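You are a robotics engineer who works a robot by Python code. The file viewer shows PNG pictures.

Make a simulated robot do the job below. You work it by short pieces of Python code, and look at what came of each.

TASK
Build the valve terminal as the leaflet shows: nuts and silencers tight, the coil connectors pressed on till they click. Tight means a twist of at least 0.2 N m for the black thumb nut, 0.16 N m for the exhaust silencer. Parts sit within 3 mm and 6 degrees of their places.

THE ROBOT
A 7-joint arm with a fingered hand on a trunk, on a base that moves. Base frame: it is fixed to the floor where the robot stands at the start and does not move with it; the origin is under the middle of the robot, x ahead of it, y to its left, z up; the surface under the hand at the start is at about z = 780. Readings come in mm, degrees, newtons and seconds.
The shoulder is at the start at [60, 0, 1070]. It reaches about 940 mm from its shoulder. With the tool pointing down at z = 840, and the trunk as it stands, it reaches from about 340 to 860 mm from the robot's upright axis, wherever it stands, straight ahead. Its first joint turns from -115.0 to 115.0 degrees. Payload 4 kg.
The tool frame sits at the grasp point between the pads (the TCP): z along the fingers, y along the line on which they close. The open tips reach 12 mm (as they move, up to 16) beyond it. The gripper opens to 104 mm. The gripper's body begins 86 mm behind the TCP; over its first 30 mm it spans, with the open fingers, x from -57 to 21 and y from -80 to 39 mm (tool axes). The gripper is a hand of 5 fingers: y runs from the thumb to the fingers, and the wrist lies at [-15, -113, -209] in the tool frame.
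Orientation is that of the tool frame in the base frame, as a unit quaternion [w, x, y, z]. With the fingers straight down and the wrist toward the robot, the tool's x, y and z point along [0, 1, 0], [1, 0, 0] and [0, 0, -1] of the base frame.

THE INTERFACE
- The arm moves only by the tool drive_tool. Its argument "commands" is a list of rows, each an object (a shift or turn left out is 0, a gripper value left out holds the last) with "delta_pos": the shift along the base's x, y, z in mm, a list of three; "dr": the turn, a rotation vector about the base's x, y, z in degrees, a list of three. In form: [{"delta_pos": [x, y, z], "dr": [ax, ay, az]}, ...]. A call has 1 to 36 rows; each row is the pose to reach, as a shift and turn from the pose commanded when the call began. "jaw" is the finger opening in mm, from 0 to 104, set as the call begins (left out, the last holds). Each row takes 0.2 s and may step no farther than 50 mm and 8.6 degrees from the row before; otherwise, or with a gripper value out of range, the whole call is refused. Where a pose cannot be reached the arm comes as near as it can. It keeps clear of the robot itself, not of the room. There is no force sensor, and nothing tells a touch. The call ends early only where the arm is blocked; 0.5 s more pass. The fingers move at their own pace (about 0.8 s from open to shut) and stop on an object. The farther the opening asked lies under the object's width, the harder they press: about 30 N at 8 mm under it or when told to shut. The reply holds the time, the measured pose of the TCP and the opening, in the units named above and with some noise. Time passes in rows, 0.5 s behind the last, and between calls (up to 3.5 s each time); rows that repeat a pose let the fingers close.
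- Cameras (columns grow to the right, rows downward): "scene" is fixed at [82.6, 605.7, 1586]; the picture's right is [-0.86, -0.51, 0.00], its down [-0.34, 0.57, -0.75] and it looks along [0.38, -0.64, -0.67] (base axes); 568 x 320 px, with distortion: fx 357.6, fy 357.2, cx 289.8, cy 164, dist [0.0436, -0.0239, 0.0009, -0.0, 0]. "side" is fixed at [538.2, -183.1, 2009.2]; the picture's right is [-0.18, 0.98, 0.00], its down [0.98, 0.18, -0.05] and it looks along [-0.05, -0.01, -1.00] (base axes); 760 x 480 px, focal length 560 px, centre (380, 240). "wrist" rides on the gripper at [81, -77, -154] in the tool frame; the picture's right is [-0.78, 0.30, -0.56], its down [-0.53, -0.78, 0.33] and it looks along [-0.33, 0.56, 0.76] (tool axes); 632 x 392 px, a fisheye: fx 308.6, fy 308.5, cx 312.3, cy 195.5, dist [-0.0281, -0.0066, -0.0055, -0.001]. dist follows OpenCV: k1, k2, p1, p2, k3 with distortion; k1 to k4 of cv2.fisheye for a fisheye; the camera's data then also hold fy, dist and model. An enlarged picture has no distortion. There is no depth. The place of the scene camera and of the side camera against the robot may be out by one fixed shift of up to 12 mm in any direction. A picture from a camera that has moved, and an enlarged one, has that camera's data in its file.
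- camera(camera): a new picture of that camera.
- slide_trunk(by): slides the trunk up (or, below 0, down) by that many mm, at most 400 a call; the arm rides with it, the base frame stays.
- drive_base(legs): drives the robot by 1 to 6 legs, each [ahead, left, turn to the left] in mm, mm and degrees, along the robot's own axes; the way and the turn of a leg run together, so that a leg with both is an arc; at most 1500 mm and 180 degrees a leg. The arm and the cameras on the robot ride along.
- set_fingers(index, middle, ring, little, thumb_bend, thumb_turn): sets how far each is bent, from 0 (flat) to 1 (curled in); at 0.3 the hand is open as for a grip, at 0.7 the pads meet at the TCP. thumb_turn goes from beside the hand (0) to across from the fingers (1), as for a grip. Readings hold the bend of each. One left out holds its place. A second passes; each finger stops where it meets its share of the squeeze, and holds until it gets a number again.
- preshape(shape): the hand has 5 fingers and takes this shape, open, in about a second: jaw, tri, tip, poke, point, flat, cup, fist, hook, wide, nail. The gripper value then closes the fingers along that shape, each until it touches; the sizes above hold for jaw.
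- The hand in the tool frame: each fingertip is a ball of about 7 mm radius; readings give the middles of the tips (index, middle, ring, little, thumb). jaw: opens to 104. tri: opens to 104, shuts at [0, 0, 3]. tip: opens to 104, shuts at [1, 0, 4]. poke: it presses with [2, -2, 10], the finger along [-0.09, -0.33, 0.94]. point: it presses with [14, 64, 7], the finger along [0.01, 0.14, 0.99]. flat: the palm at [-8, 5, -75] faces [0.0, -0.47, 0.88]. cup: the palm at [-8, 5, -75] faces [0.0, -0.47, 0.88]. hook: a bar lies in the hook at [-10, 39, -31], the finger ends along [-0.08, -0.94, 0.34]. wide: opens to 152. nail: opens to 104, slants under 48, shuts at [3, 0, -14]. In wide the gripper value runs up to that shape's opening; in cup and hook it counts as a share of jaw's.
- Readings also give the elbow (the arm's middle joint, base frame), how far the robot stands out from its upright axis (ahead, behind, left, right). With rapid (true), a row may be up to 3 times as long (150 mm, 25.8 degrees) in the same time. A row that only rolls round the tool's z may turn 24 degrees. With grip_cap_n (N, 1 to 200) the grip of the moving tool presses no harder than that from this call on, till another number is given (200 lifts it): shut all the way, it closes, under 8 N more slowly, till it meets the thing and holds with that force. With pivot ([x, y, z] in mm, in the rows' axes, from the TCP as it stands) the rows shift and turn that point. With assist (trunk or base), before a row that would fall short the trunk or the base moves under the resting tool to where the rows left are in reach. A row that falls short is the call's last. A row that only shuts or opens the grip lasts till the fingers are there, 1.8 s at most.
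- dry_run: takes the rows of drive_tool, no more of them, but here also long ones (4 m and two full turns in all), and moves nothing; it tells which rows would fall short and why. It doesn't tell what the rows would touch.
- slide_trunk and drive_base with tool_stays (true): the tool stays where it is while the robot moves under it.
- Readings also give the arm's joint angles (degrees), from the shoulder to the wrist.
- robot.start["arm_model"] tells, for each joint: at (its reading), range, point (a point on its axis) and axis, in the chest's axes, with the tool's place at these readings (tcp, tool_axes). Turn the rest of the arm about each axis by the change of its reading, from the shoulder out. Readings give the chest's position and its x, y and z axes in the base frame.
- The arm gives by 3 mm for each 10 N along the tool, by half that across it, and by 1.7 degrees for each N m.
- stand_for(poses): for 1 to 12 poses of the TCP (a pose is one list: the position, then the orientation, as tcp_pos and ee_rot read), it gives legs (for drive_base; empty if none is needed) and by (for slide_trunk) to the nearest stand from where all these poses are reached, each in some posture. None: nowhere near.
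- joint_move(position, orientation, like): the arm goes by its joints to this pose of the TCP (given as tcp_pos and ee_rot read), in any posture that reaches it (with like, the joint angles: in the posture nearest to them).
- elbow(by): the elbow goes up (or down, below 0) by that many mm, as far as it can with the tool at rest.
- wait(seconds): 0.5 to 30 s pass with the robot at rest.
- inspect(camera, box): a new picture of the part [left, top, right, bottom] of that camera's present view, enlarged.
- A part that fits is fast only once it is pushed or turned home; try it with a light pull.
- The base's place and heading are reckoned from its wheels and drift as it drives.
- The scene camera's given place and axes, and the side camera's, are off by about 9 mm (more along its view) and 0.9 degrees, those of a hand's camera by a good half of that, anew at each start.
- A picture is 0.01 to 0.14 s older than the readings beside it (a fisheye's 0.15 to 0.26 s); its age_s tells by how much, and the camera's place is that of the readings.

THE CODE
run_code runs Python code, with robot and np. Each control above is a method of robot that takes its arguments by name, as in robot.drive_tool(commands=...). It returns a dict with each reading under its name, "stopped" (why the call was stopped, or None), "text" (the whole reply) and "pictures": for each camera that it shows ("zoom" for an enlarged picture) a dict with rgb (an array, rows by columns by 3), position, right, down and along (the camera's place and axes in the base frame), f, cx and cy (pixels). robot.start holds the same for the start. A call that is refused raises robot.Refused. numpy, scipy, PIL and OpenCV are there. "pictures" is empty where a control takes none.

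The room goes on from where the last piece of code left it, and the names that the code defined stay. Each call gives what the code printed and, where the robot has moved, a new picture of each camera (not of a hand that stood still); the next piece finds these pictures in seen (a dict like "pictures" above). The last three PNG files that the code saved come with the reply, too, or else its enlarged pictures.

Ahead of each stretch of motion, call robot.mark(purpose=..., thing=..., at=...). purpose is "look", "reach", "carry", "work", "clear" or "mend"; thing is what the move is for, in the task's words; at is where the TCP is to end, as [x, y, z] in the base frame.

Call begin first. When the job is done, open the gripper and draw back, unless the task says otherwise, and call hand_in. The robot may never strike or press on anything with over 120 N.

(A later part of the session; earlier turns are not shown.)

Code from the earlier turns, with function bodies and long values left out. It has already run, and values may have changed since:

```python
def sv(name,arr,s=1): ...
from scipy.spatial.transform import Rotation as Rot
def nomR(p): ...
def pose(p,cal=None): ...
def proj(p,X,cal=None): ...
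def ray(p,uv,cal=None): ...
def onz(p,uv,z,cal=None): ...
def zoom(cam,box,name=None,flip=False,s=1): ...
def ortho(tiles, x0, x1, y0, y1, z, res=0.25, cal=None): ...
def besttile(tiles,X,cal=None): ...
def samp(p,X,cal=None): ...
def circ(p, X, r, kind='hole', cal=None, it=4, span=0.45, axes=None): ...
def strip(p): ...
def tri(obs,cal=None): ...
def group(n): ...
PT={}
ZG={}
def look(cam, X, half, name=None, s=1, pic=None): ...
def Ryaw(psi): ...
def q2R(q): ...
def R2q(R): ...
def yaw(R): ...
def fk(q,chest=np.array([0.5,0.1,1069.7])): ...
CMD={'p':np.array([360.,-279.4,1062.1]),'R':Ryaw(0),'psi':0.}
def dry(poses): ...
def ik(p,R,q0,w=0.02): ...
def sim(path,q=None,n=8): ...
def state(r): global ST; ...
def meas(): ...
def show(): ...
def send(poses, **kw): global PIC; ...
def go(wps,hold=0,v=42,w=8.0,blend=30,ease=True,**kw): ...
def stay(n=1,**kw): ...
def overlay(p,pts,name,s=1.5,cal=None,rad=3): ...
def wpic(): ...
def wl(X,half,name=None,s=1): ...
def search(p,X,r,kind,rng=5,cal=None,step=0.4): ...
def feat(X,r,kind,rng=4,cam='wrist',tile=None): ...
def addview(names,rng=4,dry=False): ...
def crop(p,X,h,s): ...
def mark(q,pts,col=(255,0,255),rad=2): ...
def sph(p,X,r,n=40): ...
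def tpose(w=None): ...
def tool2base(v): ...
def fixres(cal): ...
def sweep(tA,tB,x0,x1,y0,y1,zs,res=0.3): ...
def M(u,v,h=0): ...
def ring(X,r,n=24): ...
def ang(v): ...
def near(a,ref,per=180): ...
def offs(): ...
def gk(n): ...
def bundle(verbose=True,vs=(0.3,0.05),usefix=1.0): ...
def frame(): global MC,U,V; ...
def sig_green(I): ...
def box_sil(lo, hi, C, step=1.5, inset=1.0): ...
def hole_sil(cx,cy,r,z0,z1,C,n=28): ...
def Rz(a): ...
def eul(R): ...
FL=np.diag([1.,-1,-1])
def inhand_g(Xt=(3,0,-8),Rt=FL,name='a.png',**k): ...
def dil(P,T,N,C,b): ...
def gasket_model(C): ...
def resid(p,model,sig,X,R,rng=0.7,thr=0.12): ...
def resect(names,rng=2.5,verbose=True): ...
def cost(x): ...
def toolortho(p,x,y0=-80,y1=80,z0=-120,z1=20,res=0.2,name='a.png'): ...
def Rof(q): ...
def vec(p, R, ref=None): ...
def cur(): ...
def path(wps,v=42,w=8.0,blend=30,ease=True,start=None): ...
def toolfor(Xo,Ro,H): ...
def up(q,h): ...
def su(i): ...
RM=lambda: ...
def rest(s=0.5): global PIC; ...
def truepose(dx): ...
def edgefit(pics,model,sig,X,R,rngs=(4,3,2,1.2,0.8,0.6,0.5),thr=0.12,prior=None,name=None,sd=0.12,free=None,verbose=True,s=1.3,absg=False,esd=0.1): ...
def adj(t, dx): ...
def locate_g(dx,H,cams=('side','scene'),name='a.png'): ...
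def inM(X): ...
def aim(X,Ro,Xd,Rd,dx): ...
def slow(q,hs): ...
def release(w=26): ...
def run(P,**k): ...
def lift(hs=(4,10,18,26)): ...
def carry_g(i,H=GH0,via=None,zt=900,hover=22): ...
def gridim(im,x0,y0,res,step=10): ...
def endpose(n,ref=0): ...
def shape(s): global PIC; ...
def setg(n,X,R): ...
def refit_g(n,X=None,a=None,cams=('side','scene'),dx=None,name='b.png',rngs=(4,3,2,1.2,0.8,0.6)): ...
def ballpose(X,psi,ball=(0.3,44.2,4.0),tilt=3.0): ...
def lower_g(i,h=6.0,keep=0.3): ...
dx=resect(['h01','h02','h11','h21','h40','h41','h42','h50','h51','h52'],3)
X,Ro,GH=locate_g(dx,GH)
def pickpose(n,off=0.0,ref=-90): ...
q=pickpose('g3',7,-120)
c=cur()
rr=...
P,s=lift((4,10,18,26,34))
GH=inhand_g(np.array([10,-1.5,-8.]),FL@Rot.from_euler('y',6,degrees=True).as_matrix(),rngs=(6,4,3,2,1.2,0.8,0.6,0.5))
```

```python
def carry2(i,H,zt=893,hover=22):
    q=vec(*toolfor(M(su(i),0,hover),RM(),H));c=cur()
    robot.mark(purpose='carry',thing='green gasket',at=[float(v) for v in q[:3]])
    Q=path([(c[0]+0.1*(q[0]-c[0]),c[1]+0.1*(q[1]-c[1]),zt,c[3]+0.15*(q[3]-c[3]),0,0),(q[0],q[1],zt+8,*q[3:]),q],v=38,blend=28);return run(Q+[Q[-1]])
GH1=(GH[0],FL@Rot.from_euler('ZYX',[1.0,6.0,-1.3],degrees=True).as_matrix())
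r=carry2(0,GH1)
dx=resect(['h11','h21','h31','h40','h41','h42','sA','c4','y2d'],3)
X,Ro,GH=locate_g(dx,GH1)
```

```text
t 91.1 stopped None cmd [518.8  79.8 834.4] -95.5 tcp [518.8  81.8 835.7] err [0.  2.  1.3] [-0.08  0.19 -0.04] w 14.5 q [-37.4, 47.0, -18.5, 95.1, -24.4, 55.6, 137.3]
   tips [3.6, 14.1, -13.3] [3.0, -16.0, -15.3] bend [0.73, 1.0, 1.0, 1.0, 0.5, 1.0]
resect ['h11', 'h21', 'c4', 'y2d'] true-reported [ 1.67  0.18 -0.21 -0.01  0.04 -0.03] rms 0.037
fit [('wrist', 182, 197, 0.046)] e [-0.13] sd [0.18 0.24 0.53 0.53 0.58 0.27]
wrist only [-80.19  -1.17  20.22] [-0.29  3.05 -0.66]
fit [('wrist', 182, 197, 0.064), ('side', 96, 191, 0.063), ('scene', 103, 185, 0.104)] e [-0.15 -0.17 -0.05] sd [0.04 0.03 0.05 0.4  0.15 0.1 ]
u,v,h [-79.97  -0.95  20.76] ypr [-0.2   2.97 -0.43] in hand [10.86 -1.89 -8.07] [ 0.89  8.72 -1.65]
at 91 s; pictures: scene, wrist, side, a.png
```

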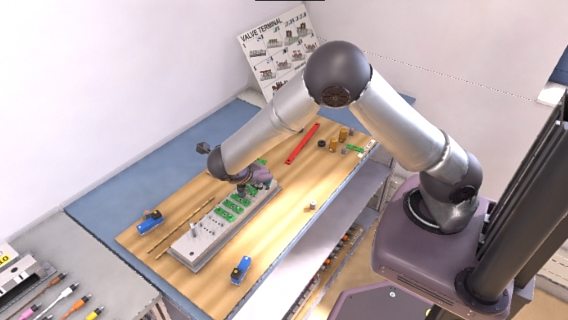

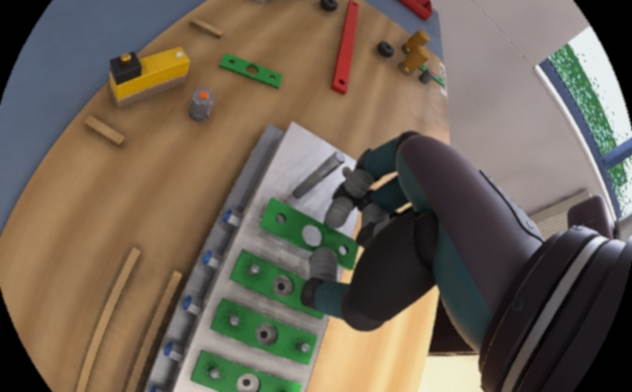

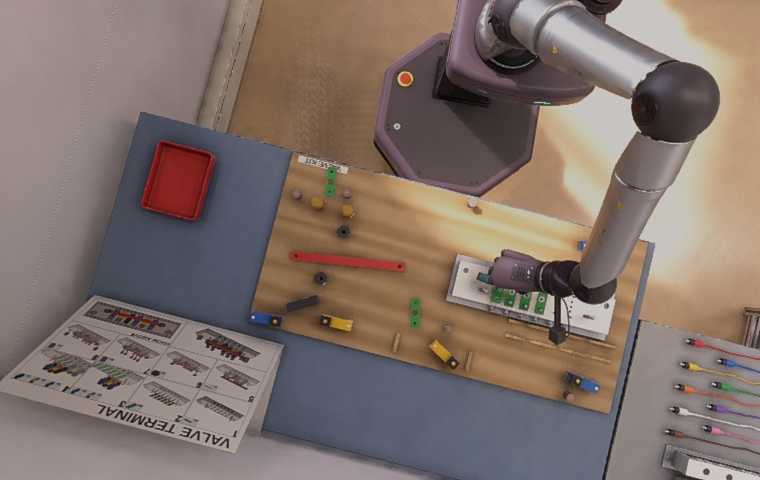

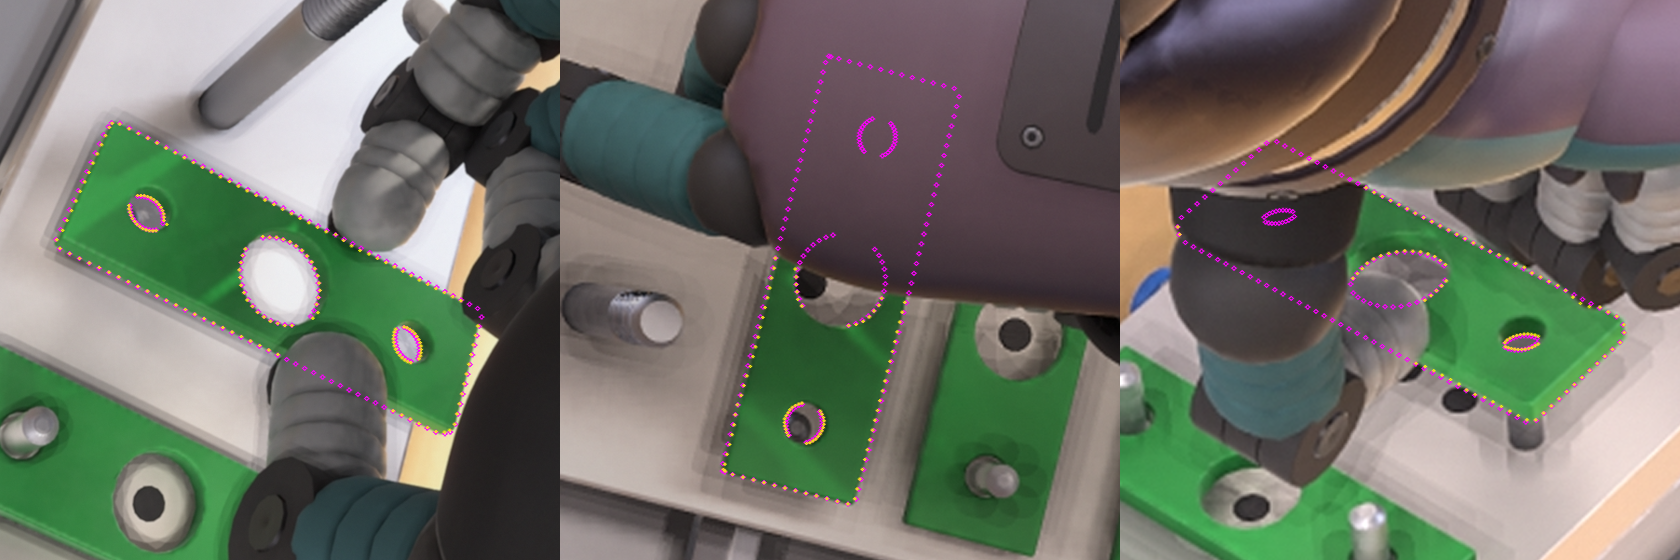

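```python
r=lower_g(0,7.0,keep=0.0)
dx=resect(['h11','h21','h31','h40','h41','h42','c4','y2d'],3)
X,Ro,GH=locate_g(dx,GH)
```

```text
t 93.0 stopped None cmd [520.2  79.7 820.1] -95.3 tcp [520.2  81.  821.6] err [-0.   1.3  1.5] [-0.1   0.07  0.09] w 14.5 q [-39.1, 48.4, -19.9, 97.0, -25.6, 50.7, 141.2]
   tips [3.6, 14.1, -13.3] [1.9, -15.8, -15.1] bend [0.73, 1.0, 1.0, 1.0, 0.5, 1.0]
resect ['h11', 'h21', 'c4', 'y2d'] true-reported [-0.28 -0.25 -0.65  0.02  0.08 -0.05] rms 0.037
fit [('wrist', 165, 197, 0.042)] e [-0.05] sd [0.15 0.25 0.56 0.53 0.59 0.28]
wrist only [-79.93   0.3    7.27] [0.65 0.12 0.48]
fit [('wrist', 164, 197, 0.041), ('side', 108, 189, 0.093), ('scene', 82, 186, 0.11)] e [-0.05 -0.16 -0.03] sd [0.04 0.03 0.06 0.4  0.16 0.1 ]
u,v,h [-79.77   0.44   7.56] ypr [0.59 0.08 0.86] in hand [10.66 -1.83 -7.7 ] [ 1.29  8.99 -0.63]
at 93 s; pictures: scene, wrist, side, a.png
```

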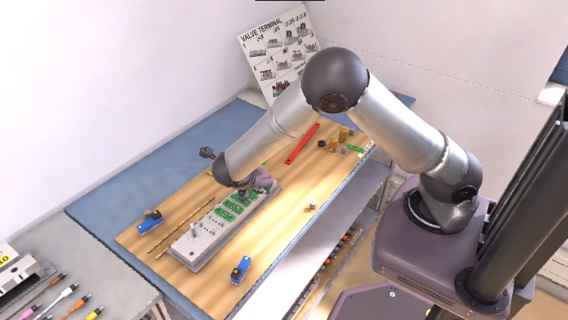

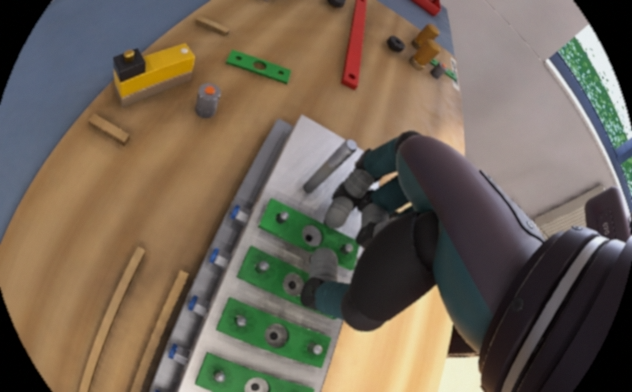

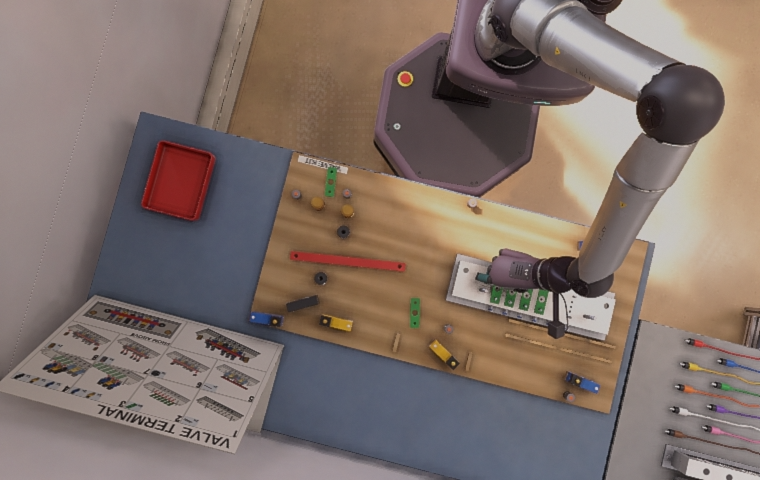

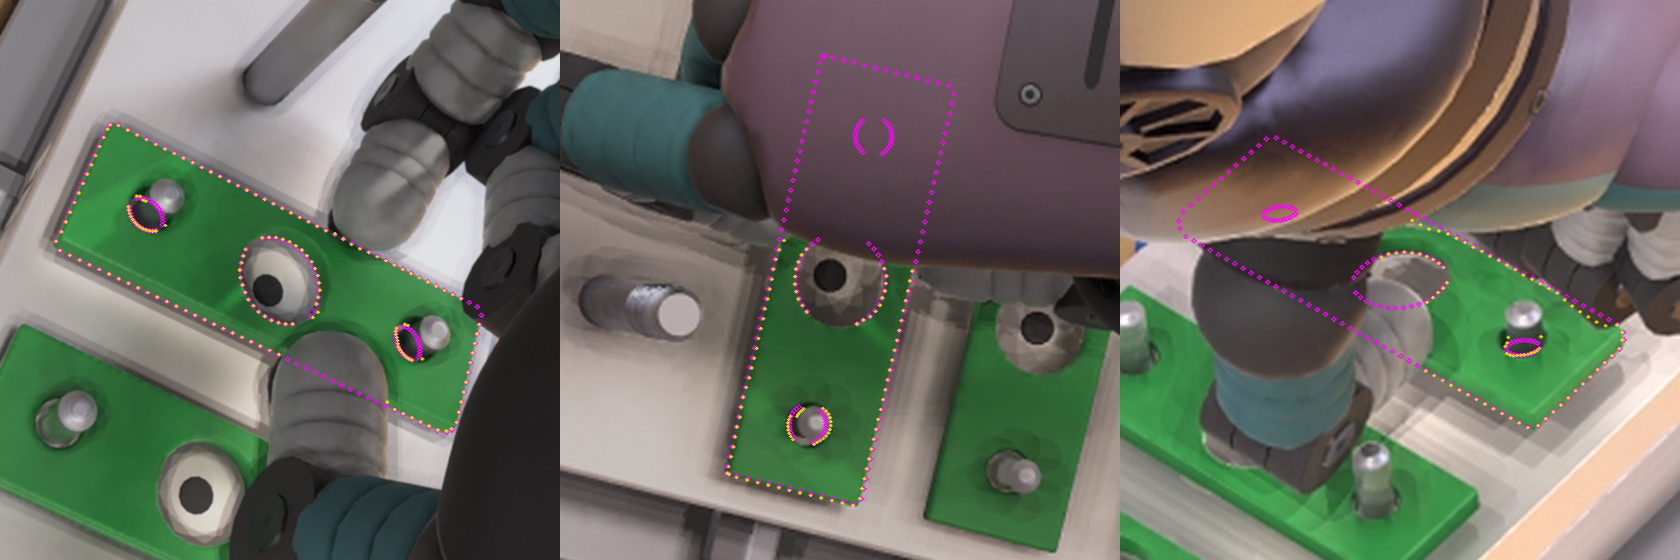

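```python
robot.mark(purpose='clear',thing='green gasket',at=[float(v) for v in up(cur(),80)[:3]])
release(25)
q=pickpose('g4',4,-90);c=cur()
robot.mark(purpose='reach',thing='green gasket',at=[float(v) for v in q[:3]])
r=run(path([up(c,90),(q[0],q[1],900,q[3],0,0),up(q,4)],blend=35)+slow(q,(1.5,0)),jaw=29)
r=stay(4,jaw=0,grip_cap_n=5)
GH=inhand_g(np.array([7,-1.5,-10.]),FL)
```

```text
t 94.5 stopped None cmd [520.2  79.7 820.1] -95.3 tcp [520.2  81.1 821.6] err [-0.   1.4  1.5] [-0.1  -0.04  0.09] w 24.7 q [-39.1, 48.3, -19.9, 97.0, -25.6, 50.7, 141.2]
   tips [2.4, 20.4, -13.1] [2.5, -21.1, -13.2] bend [0.71, 0.93, 0.96, 0.97, 0.5, 1.0]
t 97.8 stopped None cmd [604.3 -80.2 778.4] -81.8 tcp [605.5 -78.7 782.3] err [1.2 1.5 3.9] [-0.12  0.11  0.16] w 28.9 q [-16.9, 58.5, -20.1, 84.4, -31.1, 41.5, 112.0]
   tips [1.3, 21.5, -15.0] [2.1, -22.3, -14.4] bend [0.7, 0.93, 0.95, 0.96, 0.5, 1.0]
t 99.3 stopped None cmd [604.3 -80.2 778.4] -81.8 tcp [605.1 -81.1 781.3] err [ 0.8 -0.9  2.9] [-0.24  0.1   0.16] w 17.2 q [-17.0, 58.7, -20.2, 84.4, -31.1, 41.4, 112.1]
   tips [2.6, 14.6, -14.2] [3.4, -16.0, -14.8] bend [0.73, 0.97, 0.99, 1.0, 0.5, 1.0]
fit [('wrist', 169, 192, 0.042)] e [0.05] sd [0.26 0.44 0.72 0.58 0.46 0.29]
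in hand [  8.74  -1.11 -12.11] yaw,pitch,roll [-0.18 -0.48  0.78]
at 99 s; pictures: scene, wrist, side, a.png
```

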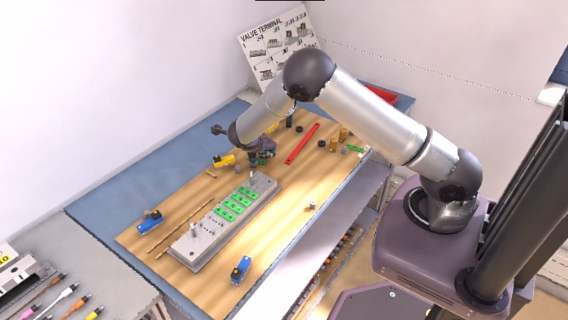

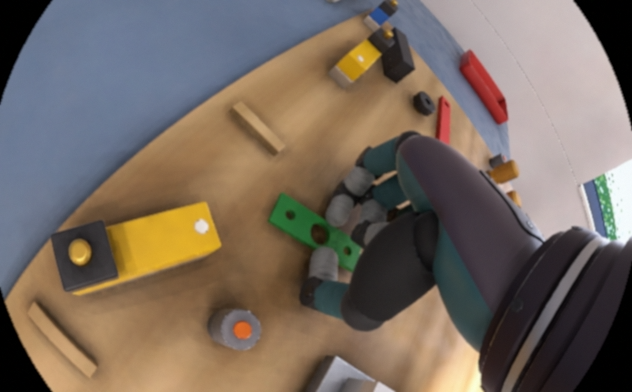

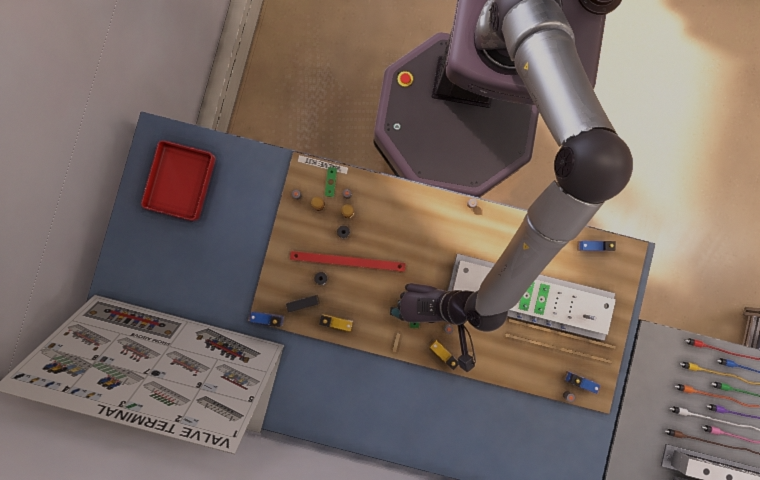

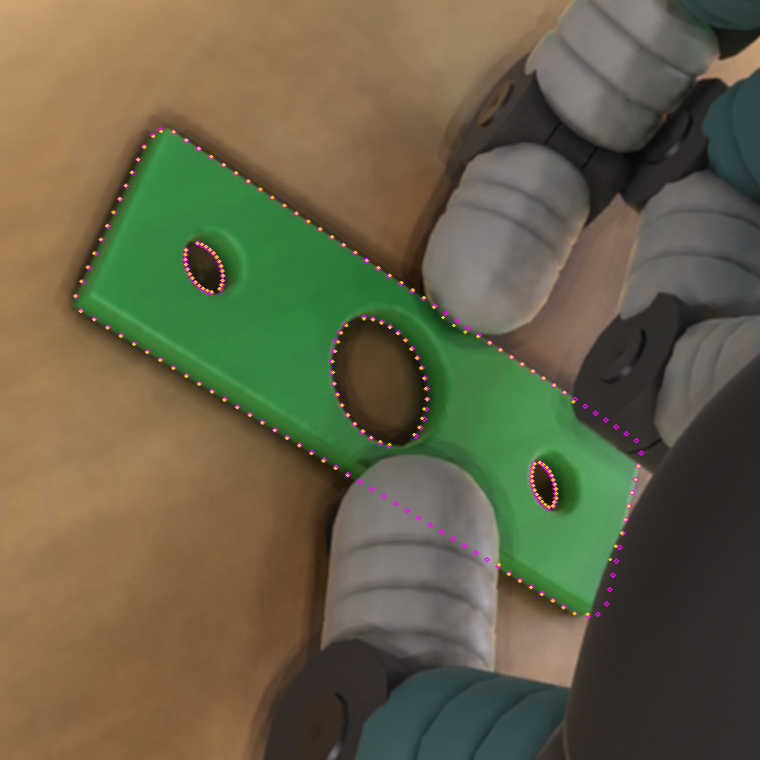

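```python
GH1=(np.array([7.8,-1.8,-8.6]),FL@Rot.from_euler('ZYX',[1.0,7.5,-1.3],degrees=True).as_matrix())
r=carry_g(4,GH1,zt=893)
dx=resect(['h01','h11','h21','h31','h50','h51','h52','sB'],3)
X,Ro,GH=locate_g(dx,GH1)
```

```text
t 103.5 stopped None cmd [531.7 207.1 834.8] -95.5 tcp [532.2 207.7 836.2] err [0.5 0.6 1.4] [-0.04 -0.03 -0.14] w 15.1 q [-45.7, 54.4, -15.5, 78.4, -19.8, 68.6, 143.2]
   tips [3.9, 14.1, -14.0] [3.4, -16.0, -14.8] bend [0.73, 1.0, 1.0, 1.0, 0.5, 1.0]
resect ['h01', 'h11', 'h21', 'h31', 'h50', 'h51', 'h52'] true-reported [-0.09 -0.4   1.15 -0.08 -0.   -0.01] rms 0.013
fit [('wrist', 144, 199, 0.045)] e [-0.1] sd [0.15 0.22 0.49 0.71 0.67 0.3 ]
wrist only [47.15  0.01 23.33] [-1.23  5.46 -1.22]
fit [('wrist', 144, 199, 0.049), ('side', 100, 198, 0.047), ('scene', 64, 189, 0.226)] e [-0.1  -0.08 -0.03] sd [0.03 0.03 0.06 0.47 0.18 0.11]
u,v,h [47.15 -0.   23.26] ypr [-1.21  5.19 -1.06] in hand [ 8.23 -1.35 -7.66] [-0.2  12.65 -2.4 ]
at 104 s; pictures: scene, wrist, side, a.png
```

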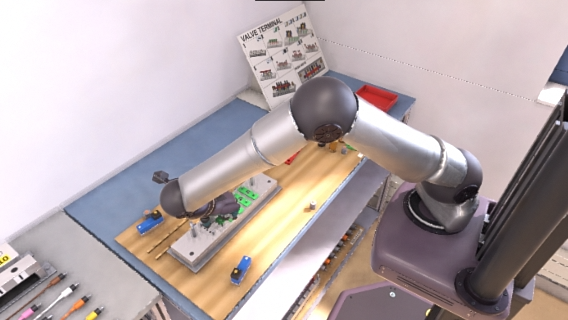

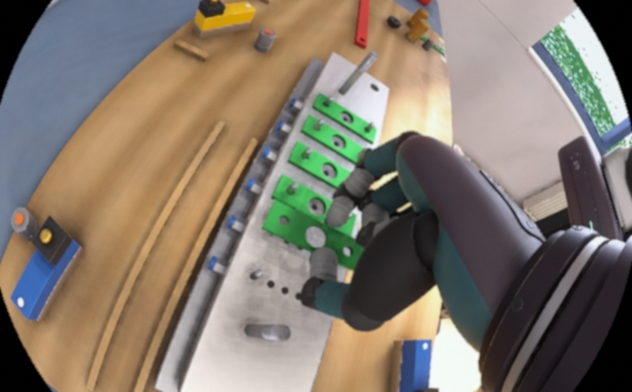

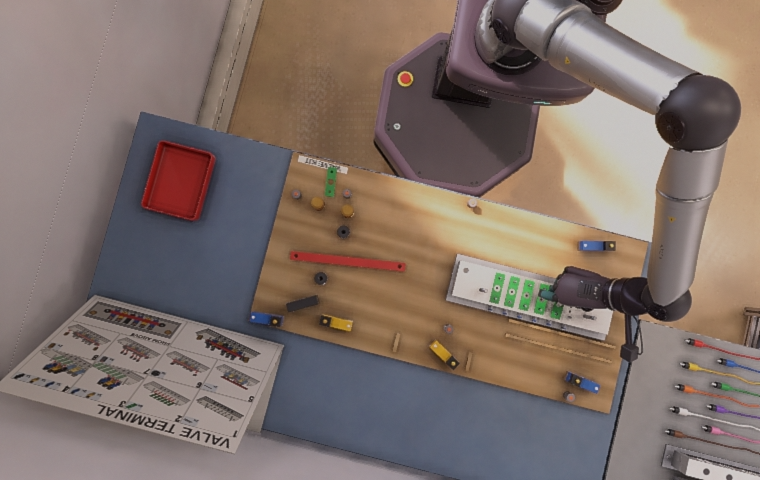

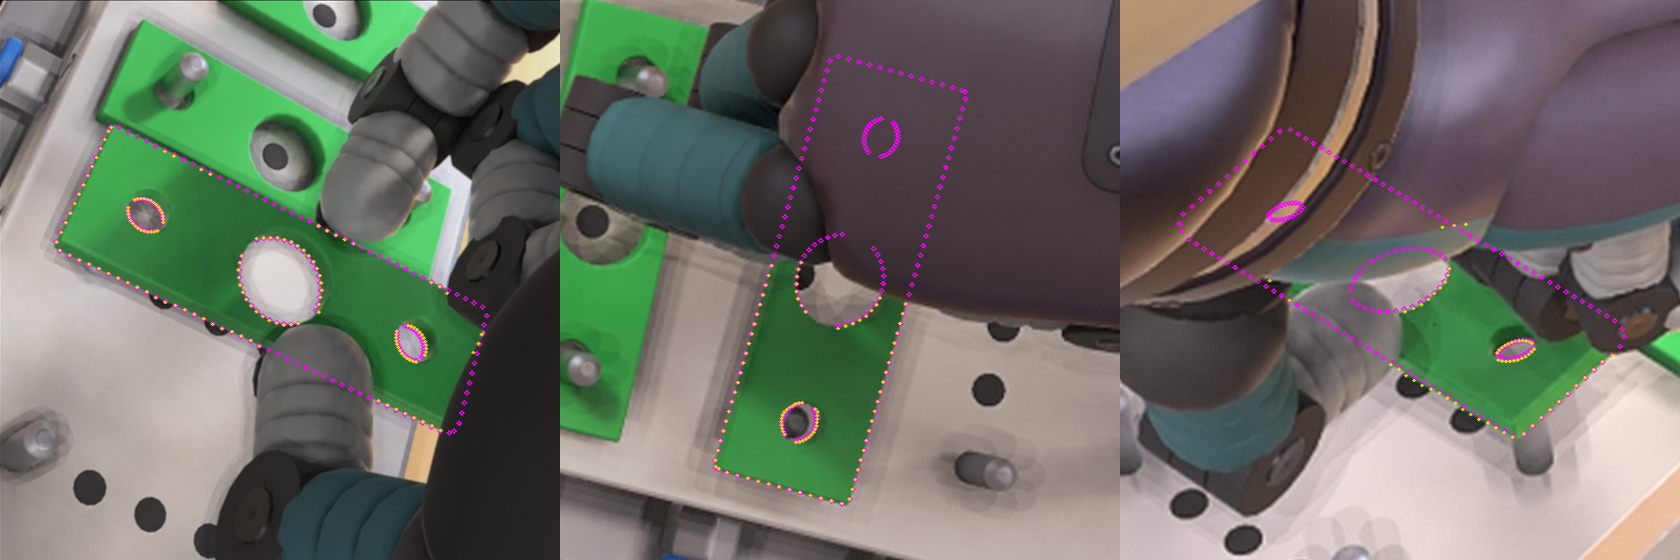

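```python
r=lower_g(4,7.0,keep=0.25)
dx=resect(['h01','h11','h21','h31','h50','h51','h52','sB'],3)
X,Ro,GH=locate_g(dx,GH)
```

```text
t 105.4 stopped None cmd [532.4 207.9 818.1] -94.3 tcp [533.  208.6 820.3] err [0.6 0.7 2.2] [-0.17  0.08 -0.07] w 15.1 q [-47.7, 55.2, -16.8, 81.4, -21.3, 62.6, 147.0]
   tips [3.9, 14.1, -14.0] [3.4, -16.0, -14.8] bend [0.73, 1.0, 1.0, 1.0, 0.5, 1.0]
resect ['h01', 'h11', 'h21', 'h31', 'h51', 'h52'] true-reported [ 0.54 -0.96 -0.18 -0.01  0.    0.05] rms 0.016
fit [('wrist', 150, 199, 0.025)] e [-0.06] sd [0.13 0.26 0.58 0.59 0.69 0.31]
wrist only [48.74 -0.56  6.95] [ 0.29 -0.09  0.14]
fit [('wrist', 150, 199, 0.053), ('side', 100, 198, 0.054), ('scene', 48, 192, 0.174)] e [-0.05 -0.04 -0.02] sd [0.05 0.03 0.06 0.45 0.18 0.1 ]
u,v,h [48.46 -0.5   6.31] ypr [-0.21  1.   -0.46] in hand [ 8.29 -1.33 -7.84] [-0.54 12.21 -2.63]
at 105 s; pictures: scene, wrist, side, a.png
```

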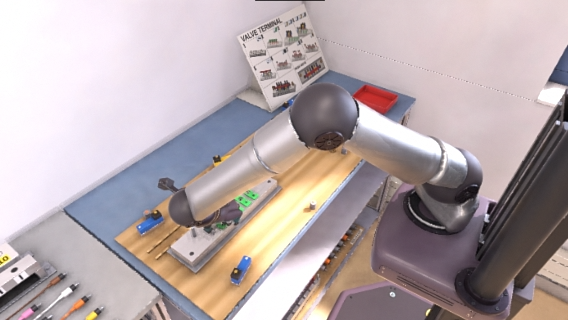

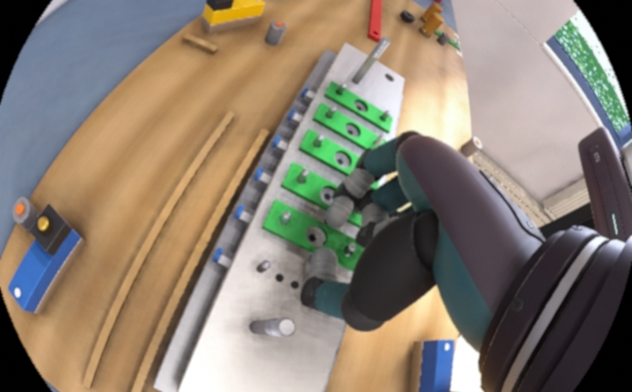

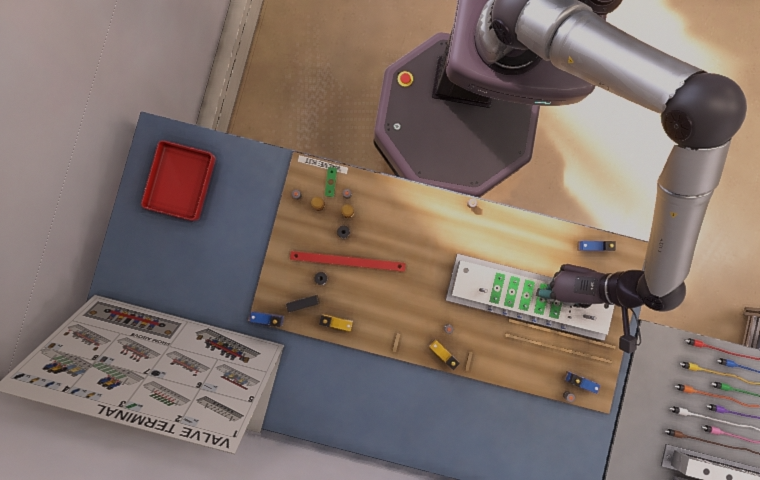

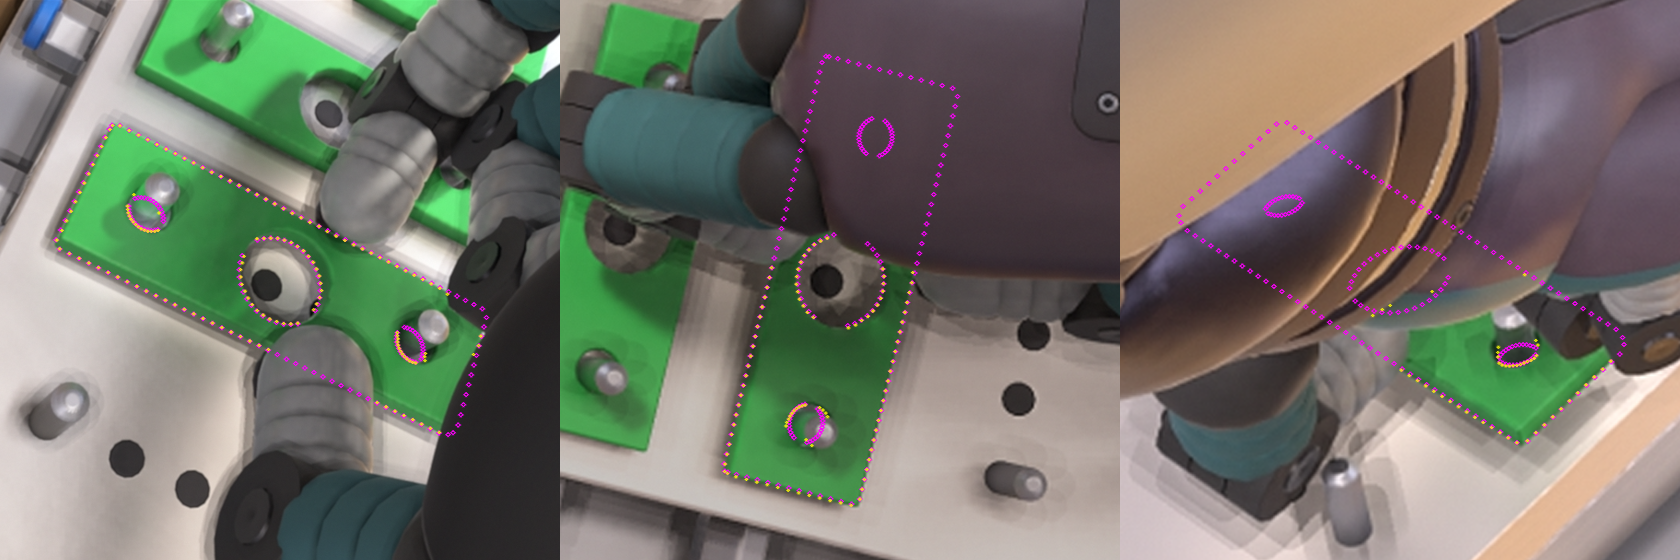

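```python
def dryq(qs):
    rr=robot.dry_run(commands=[dict(delta_pos=[float(v) for v in np.array(q[:3])-CMD['p']],dr=[float(v) for v in np.degrees(Rot.from_matrix(Rof(np.array(list(q)+[0,0][:6-len(q)]))@CMD['R'].T).as_rotvec())]) for q in qs]);print(rr['text'].split('fingertips')[0]);return rr
q=pickpose('g6',7,-90);c=cur()
wp=[up(c,90),(q[0]+10,q[1]+30,905,q[3],0,0),up(q,60),up(q,4)]
rr=dryq(wp+[q])
if 'every row is in reach' in rr['text']:
    robot.mark(purpose='clear',thing='green gasket',at=[float(v) for v in up(cur(),80)[:3]])
    release(25)
    robot.mark(purpose='reach',thing='green gasket',at=[float(v) for v in q[:3]])
    r=run(path(wp,v=46,blend=40)+slow(q,(1.5,0)),jaw=29)
    b=wl(tool2base([0,0,-10]),50,'a.png',1.2)
```

```text
every row is in reach

t 106.4 stopped None cmd [532.4 207.9 818.1] -94.3 tcp [533.1 208.6 820.4] err [0.7 0.7 2.3] [-0.17  0.08 -0.07] w 24.1 q [-47.7, 55.3, -16.8, 81.4, -21.4, 62.7, 147.0]
   tips [2.3, 17.7, -14.4] [2.2, -21.2, -14.2] bend [0.72, 1.0, 1.0, 1.0, 0.5, 1.0]
t 111.0 stopped None cmd [ 352.3 -307.6  778.4] -86.3 tcp [ 352.3 -308.6  781.6] err [-0.  -1.   3.2] [ 0.   -0.11 -0.06] w 28.9 q [-5.4, 57.2, -47.6, 121.6, -43.5, -7.0, 111.0]
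   tips [1.3, 21.8, -14.1] [1.9, -23.0, -13.5] bend [0.7, 0.93, 0.95, 0.96, 0.5, 1.0]
at 111 s; pictures: scene, wrist, side, a.png
```

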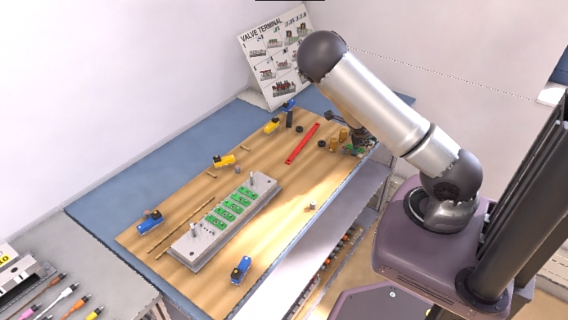

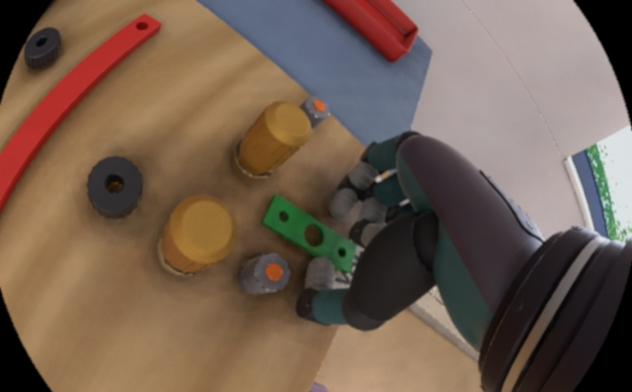

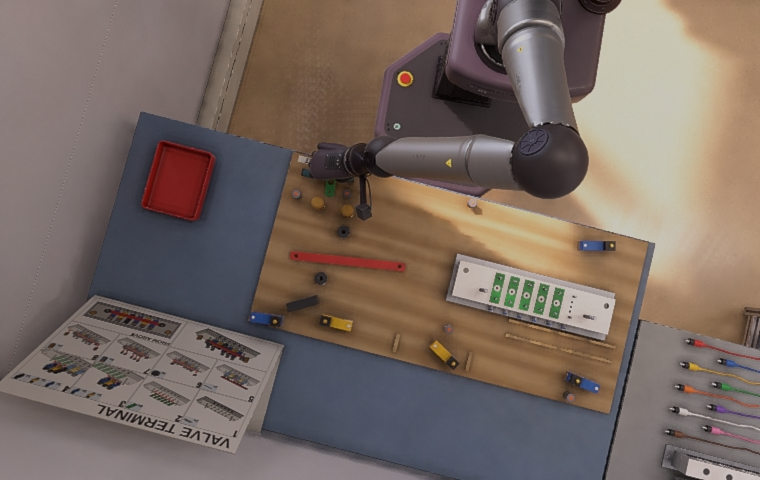

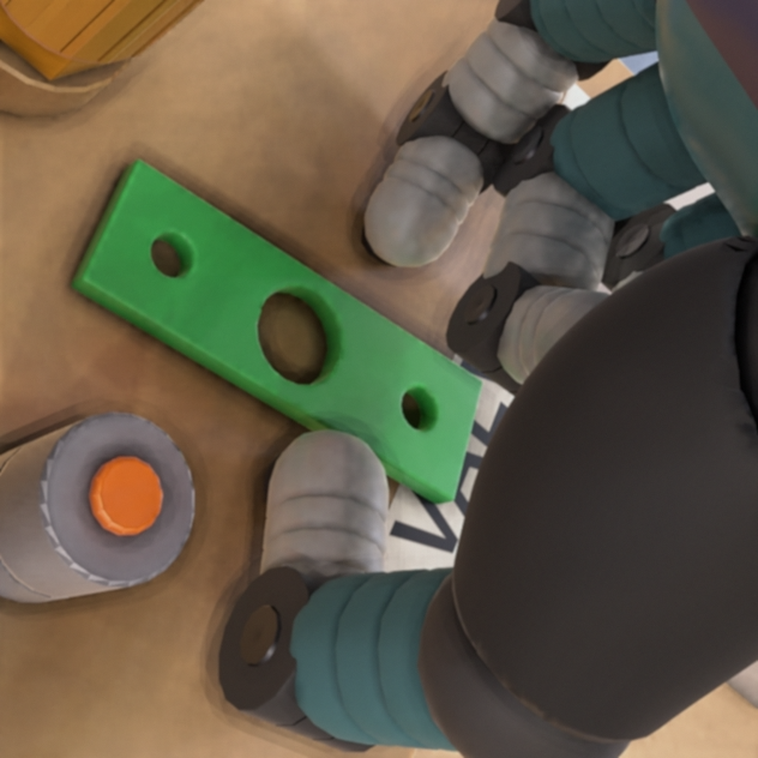

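```python
dx=resect(['g6a','g6b','g6c','c2','c1','n1','n2','barA'],3);print(truepose(dx)[0]-CMD['p'])
KEEP={'sil1':adj(wl([422,-257,815],40,'b.png',1.4),dx),'sil2':adj(wl([418,-322,815],40),dx),'n1':adj(wl(PT['n1'],25),dx),'c2':adj(wl(PT['c2']-[0,0,10],25),dx),'c1':adj(wl(PT['c1']-[0,0,10],25),dx)}
r=stay(4,jaw=0,grip_cap_n=5)
GH1=(np.array([11.8,-1.7,-7.8]),FL@Rot.from_euler('ZYX',[0.5,9,-1.5],degrees=True).as_matrix())
q=vec(*toolfor(M(su(5),0,22),RM(),GH1));c=cur()
r=carry_g(5,GH1,via=[up(c,95),(q[0]-12,q[1]-20,900,*q[3:]),up(q,45)])
dx=resect(['h01','h11','h21','h31','h41','sB','sA','b2d','c5'],3)
X,Ro,GH=locate_g(dx,GH1)
```

```text
resect ['g6a', 'g6b', 'g6c', 'c2', 'n1', 'barA'] true-reported [ 0.69 -0.02  1.08  0.37 -0.05  0.06] rms 0.06
[-0.94801063 -2.18541545  1.652451  ]
t 112.5 stopped None cmd [ 352.3 -307.6  778.4] -86.3 tcp [ 352.3 -307.9  781.8] err [-0.  -0.3  3.4] [ 0.12 -0.11  0.06] w 15.8 q [-5.3, 57.2, -47.5, 121.6, -43.6, -7.0, 110.9]
   tips [3.5, 15.8, -13.6] [2.8, -15.6, -15.5] bend [0.73, 0.97, 0.98, 1.0, 0.5, 1.0]
t 118.2 stopped None cmd [530.4 239.4 834.8] -95.0 tcp [530.4 240.3 837.2] err [-0.   0.9  2.4] [0.07 0.21 0.2 ] w 15.1 q [-49.0, 56.3, -16.4, 74.8, -18.3, 70.3, 144.5]
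   tips [2.9, 13.7, -13.9] [2.8, -15.6, -15.5] bend [0.73, 1.0, 1.0, 1.0, 0.5, 1.0]
resect ['h01', 'h11', 'h21', 'h31', 'h41', 'sB', 'sA', 'b2d', 'c5'] true-reported [ 0.64 -0.91  1.15 -0.07  0.03  0.  ] rms 0.046
fit [('wrist', 174, 197, 0.043)] e [-0.1] sd [0.1  0.16 0.35 0.58 0.7  0.3 ]
wrist only [80.05  0.24 21.36] [-0.88 10.12 -1.  ]
fit [('wrist', 173, 197, 0.053), ('side', 121, 198, 0.062), ('scene', 50, 181, 0.153)] e [-0.09 -0.05  0.04] sd [0.04 0.03 0.05 0.4  0.18 0.11]
u,v,h [79.98  0.2  21.2 ] ypr [-0.85  9.83 -0.79] in hand [12.15 -1.27 -5.73] [-0.78 18.63 -2.47]
at 118 s; pictures: scene, wrist, side, b.png, a.png
```

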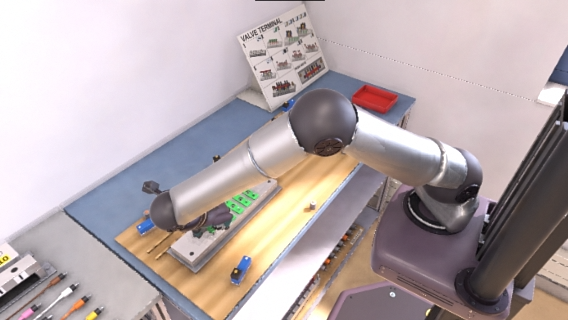

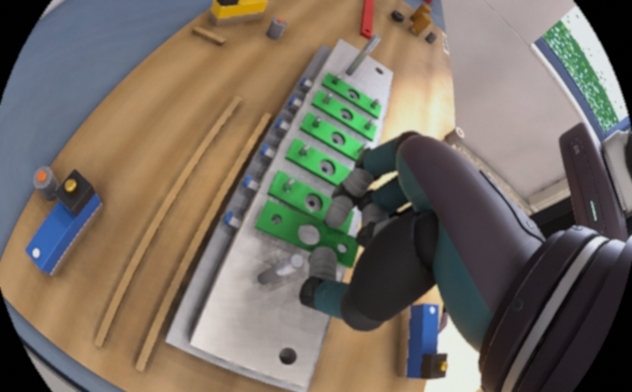

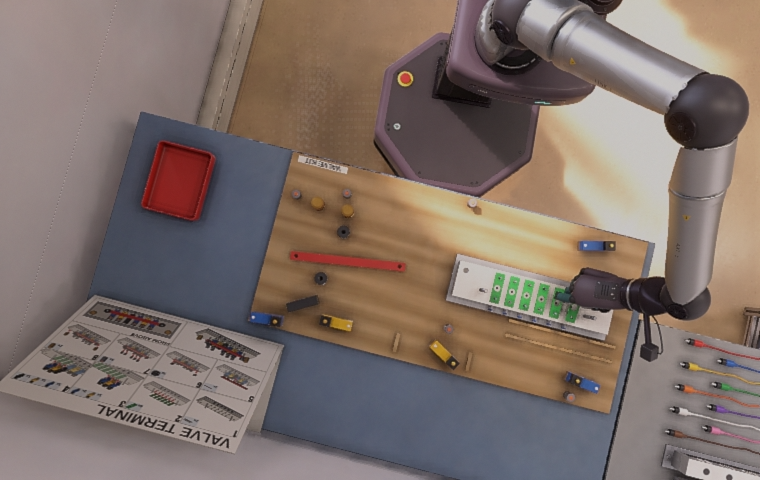

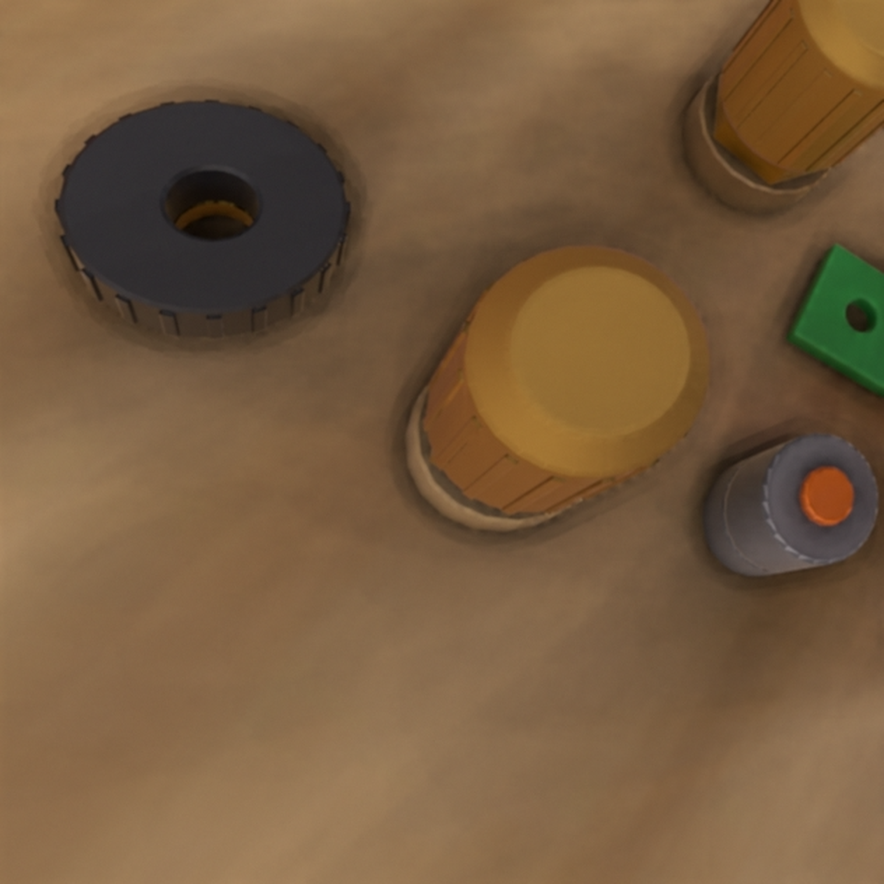

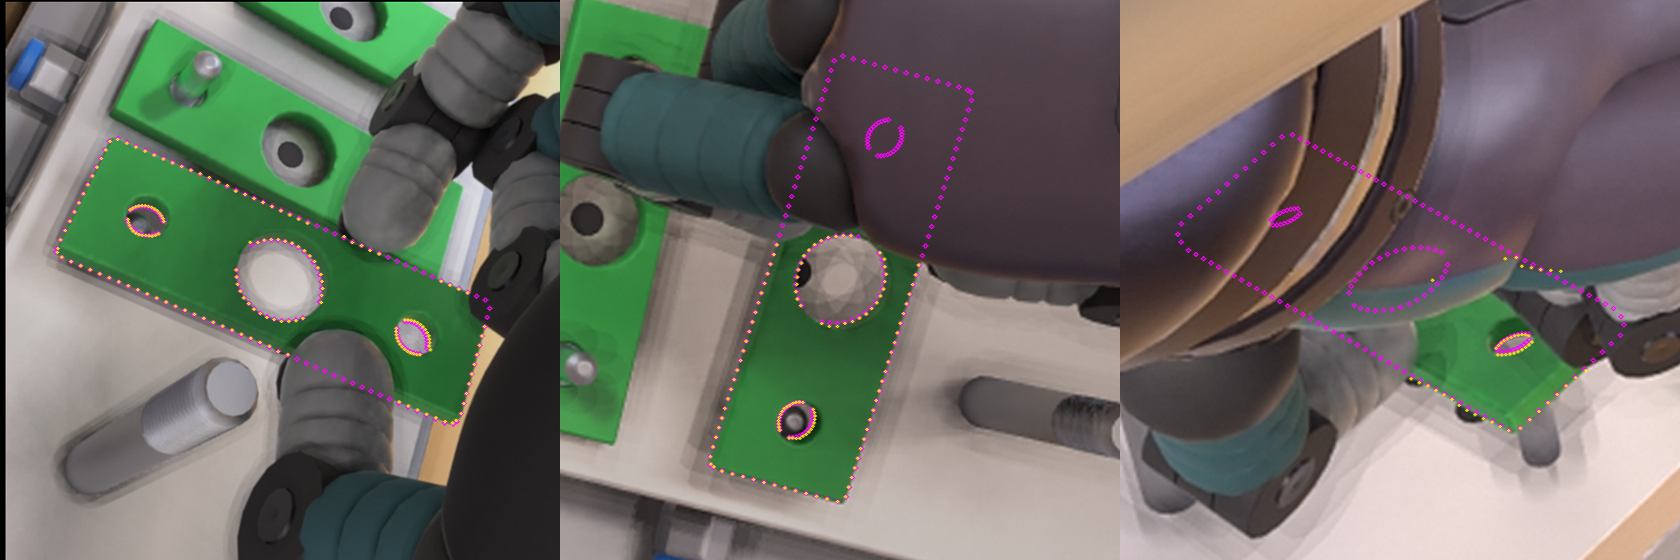

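```python
r=lower_g(5,7.5,keep=0.1)
dx=resect(['h01','h11','h21','h31','h41','sB','sA','b2d','c5'],3)
X,Ro,GH=locate_g(dx,GH)
```

```text
Traceback (most recent call last):
  File "code62", line 1, in <module>
    r=lower_g(5,7.5,keep=0.1)
  File "code52", line 7, in lower_g
    return run(slow(q,hs))
  File "code33", line 8, in run
    def run(P,**k): r=send(P,**k);show();return r
                      ~~~~^^^^^^^
  File "code12", line 17, in send
    r=robot.drive_tool(commands=rows,**(kw if i==0 else {}))
Refused: row 1 steps farther than a row can; nothing moved
at 118 s; pictures: scene, wrist, side
```

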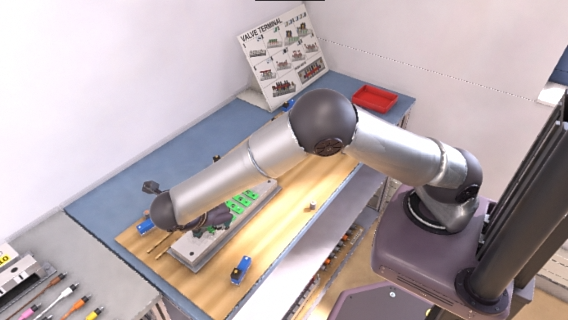

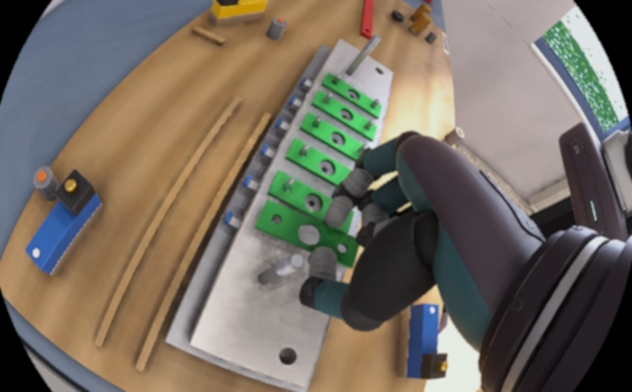

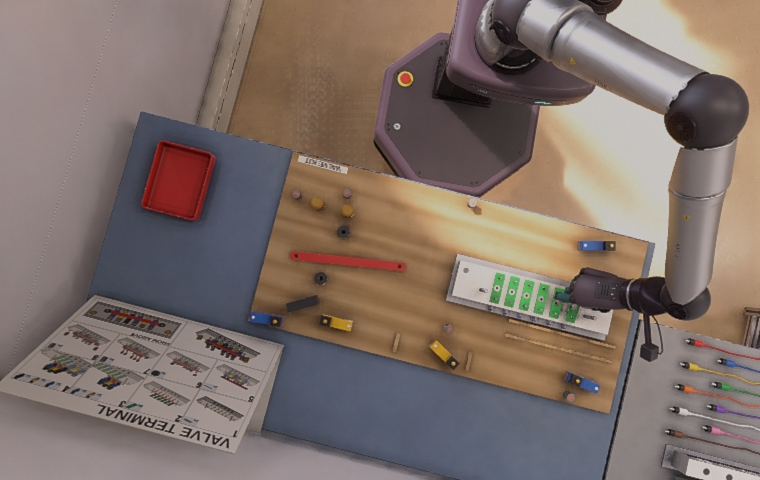

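```python
dx=resect(['h01','h11','h21','h31','h41','sB','sA','b2d','c5'],3)
X,Ro,GH=locate_g(dx,GH,name=None)
e=eul(RM().T@Ro);Rd=RM()@Rot.from_euler('ZYX',[0,0.1*e[1],0],degrees=True).as_matrix()
q=aim(X,Ro,M(su(5),0,7.5),Rd,dx);c=cur();q1=up(q,13)
P=[((c+(q1-c)*t)[:3],Rof(c+(q1-c)*t),(c+(q1-c)*t)[3]) for t in(0.35,0.75,1)]
r=run(P+slow(q,(11.5,10,7.5,4.5,1.5,0)))
dx=resect(['h01','h11','h21','h31','h41','sB','sA','b2d','c5'],3)
X,Ro,GH=locate_g(dx,GH)
```

```text
resect ['h01', 'h11', 'h21', 'h31', 'h41', 'sB', 'sA', 'b2d', 'c5'] true-reported [ 0.64 -0.91  1.15 -0.07  0.03  0.  ] rms 0.045
fit [('wrist', 172, 196, 0.039)] e [-0.1] sd [0.1  0.16 0.35 0.58 0.7  0.3 ]
wrist only [80.07  0.25 21.37] [-0.88 10.11 -0.97]
fit [('wrist', 173, 197, 0.05), ('side', 122, 199, 0.065), ('scene', 50, 181, 0.132)] e [-0.09 -0.05  0.04] sd [0.04 0.03 0.05 0.4  0.18 0.11]
u,v,h [79.99  0.2  21.18] ypr [-0.85  9.83 -0.73] in hand [12.15 -1.27 -5.71] [-0.78 18.63 -2.41]
t 120.7 stopped None cmd [531.5 239.3 819.5] -94.2 tcp [531.3 239.  821. ] err [-0.2 -0.3  1.5] [-0.03  0.06  0.11] w 14.8 q [-53.5, 56.6, -19.1, 80.8, -22.4, 61.2, 154.7]
   tips [2.9, 13.7, -13.9] [2.8, -15.6, -15.5] bend [0.73, 1.0, 1.0, 1.0, 0.5, 1.0]
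resect ['h01', 'h11', 'h21', 'h31', 'h41', 'sB', 'sA', 'b2d', 'c5'] true-reported [ 0.62  0.55 -0.42 -0.   -0.06  0.01] rms 0.064
fit [('wrist', 159, 199, 0.03)] e [-0.05] sd [0.06 0.15 0.35 0.52 0.68 0.3 ]
wrist only [79.57  0.63  5.39] [0.   2.51 0.36]
fit [('wrist', 159, 199, 0.032), ('side', 130, 198, 0.031), ('scene', 2, 192, 0.099)] e [-0.04 -0.07 -0.01] sd [0.03 0.03 0.06 0.39 0.19 0.08]
u,v,h [79.42  0.6   5.05] ypr [-0.03  2.62  0.18] in hand [12.05 -1.26 -5.14] [-0.64 20.47 -2.12]
at 121 s; pictures: scene, wrist, side, a.png
```

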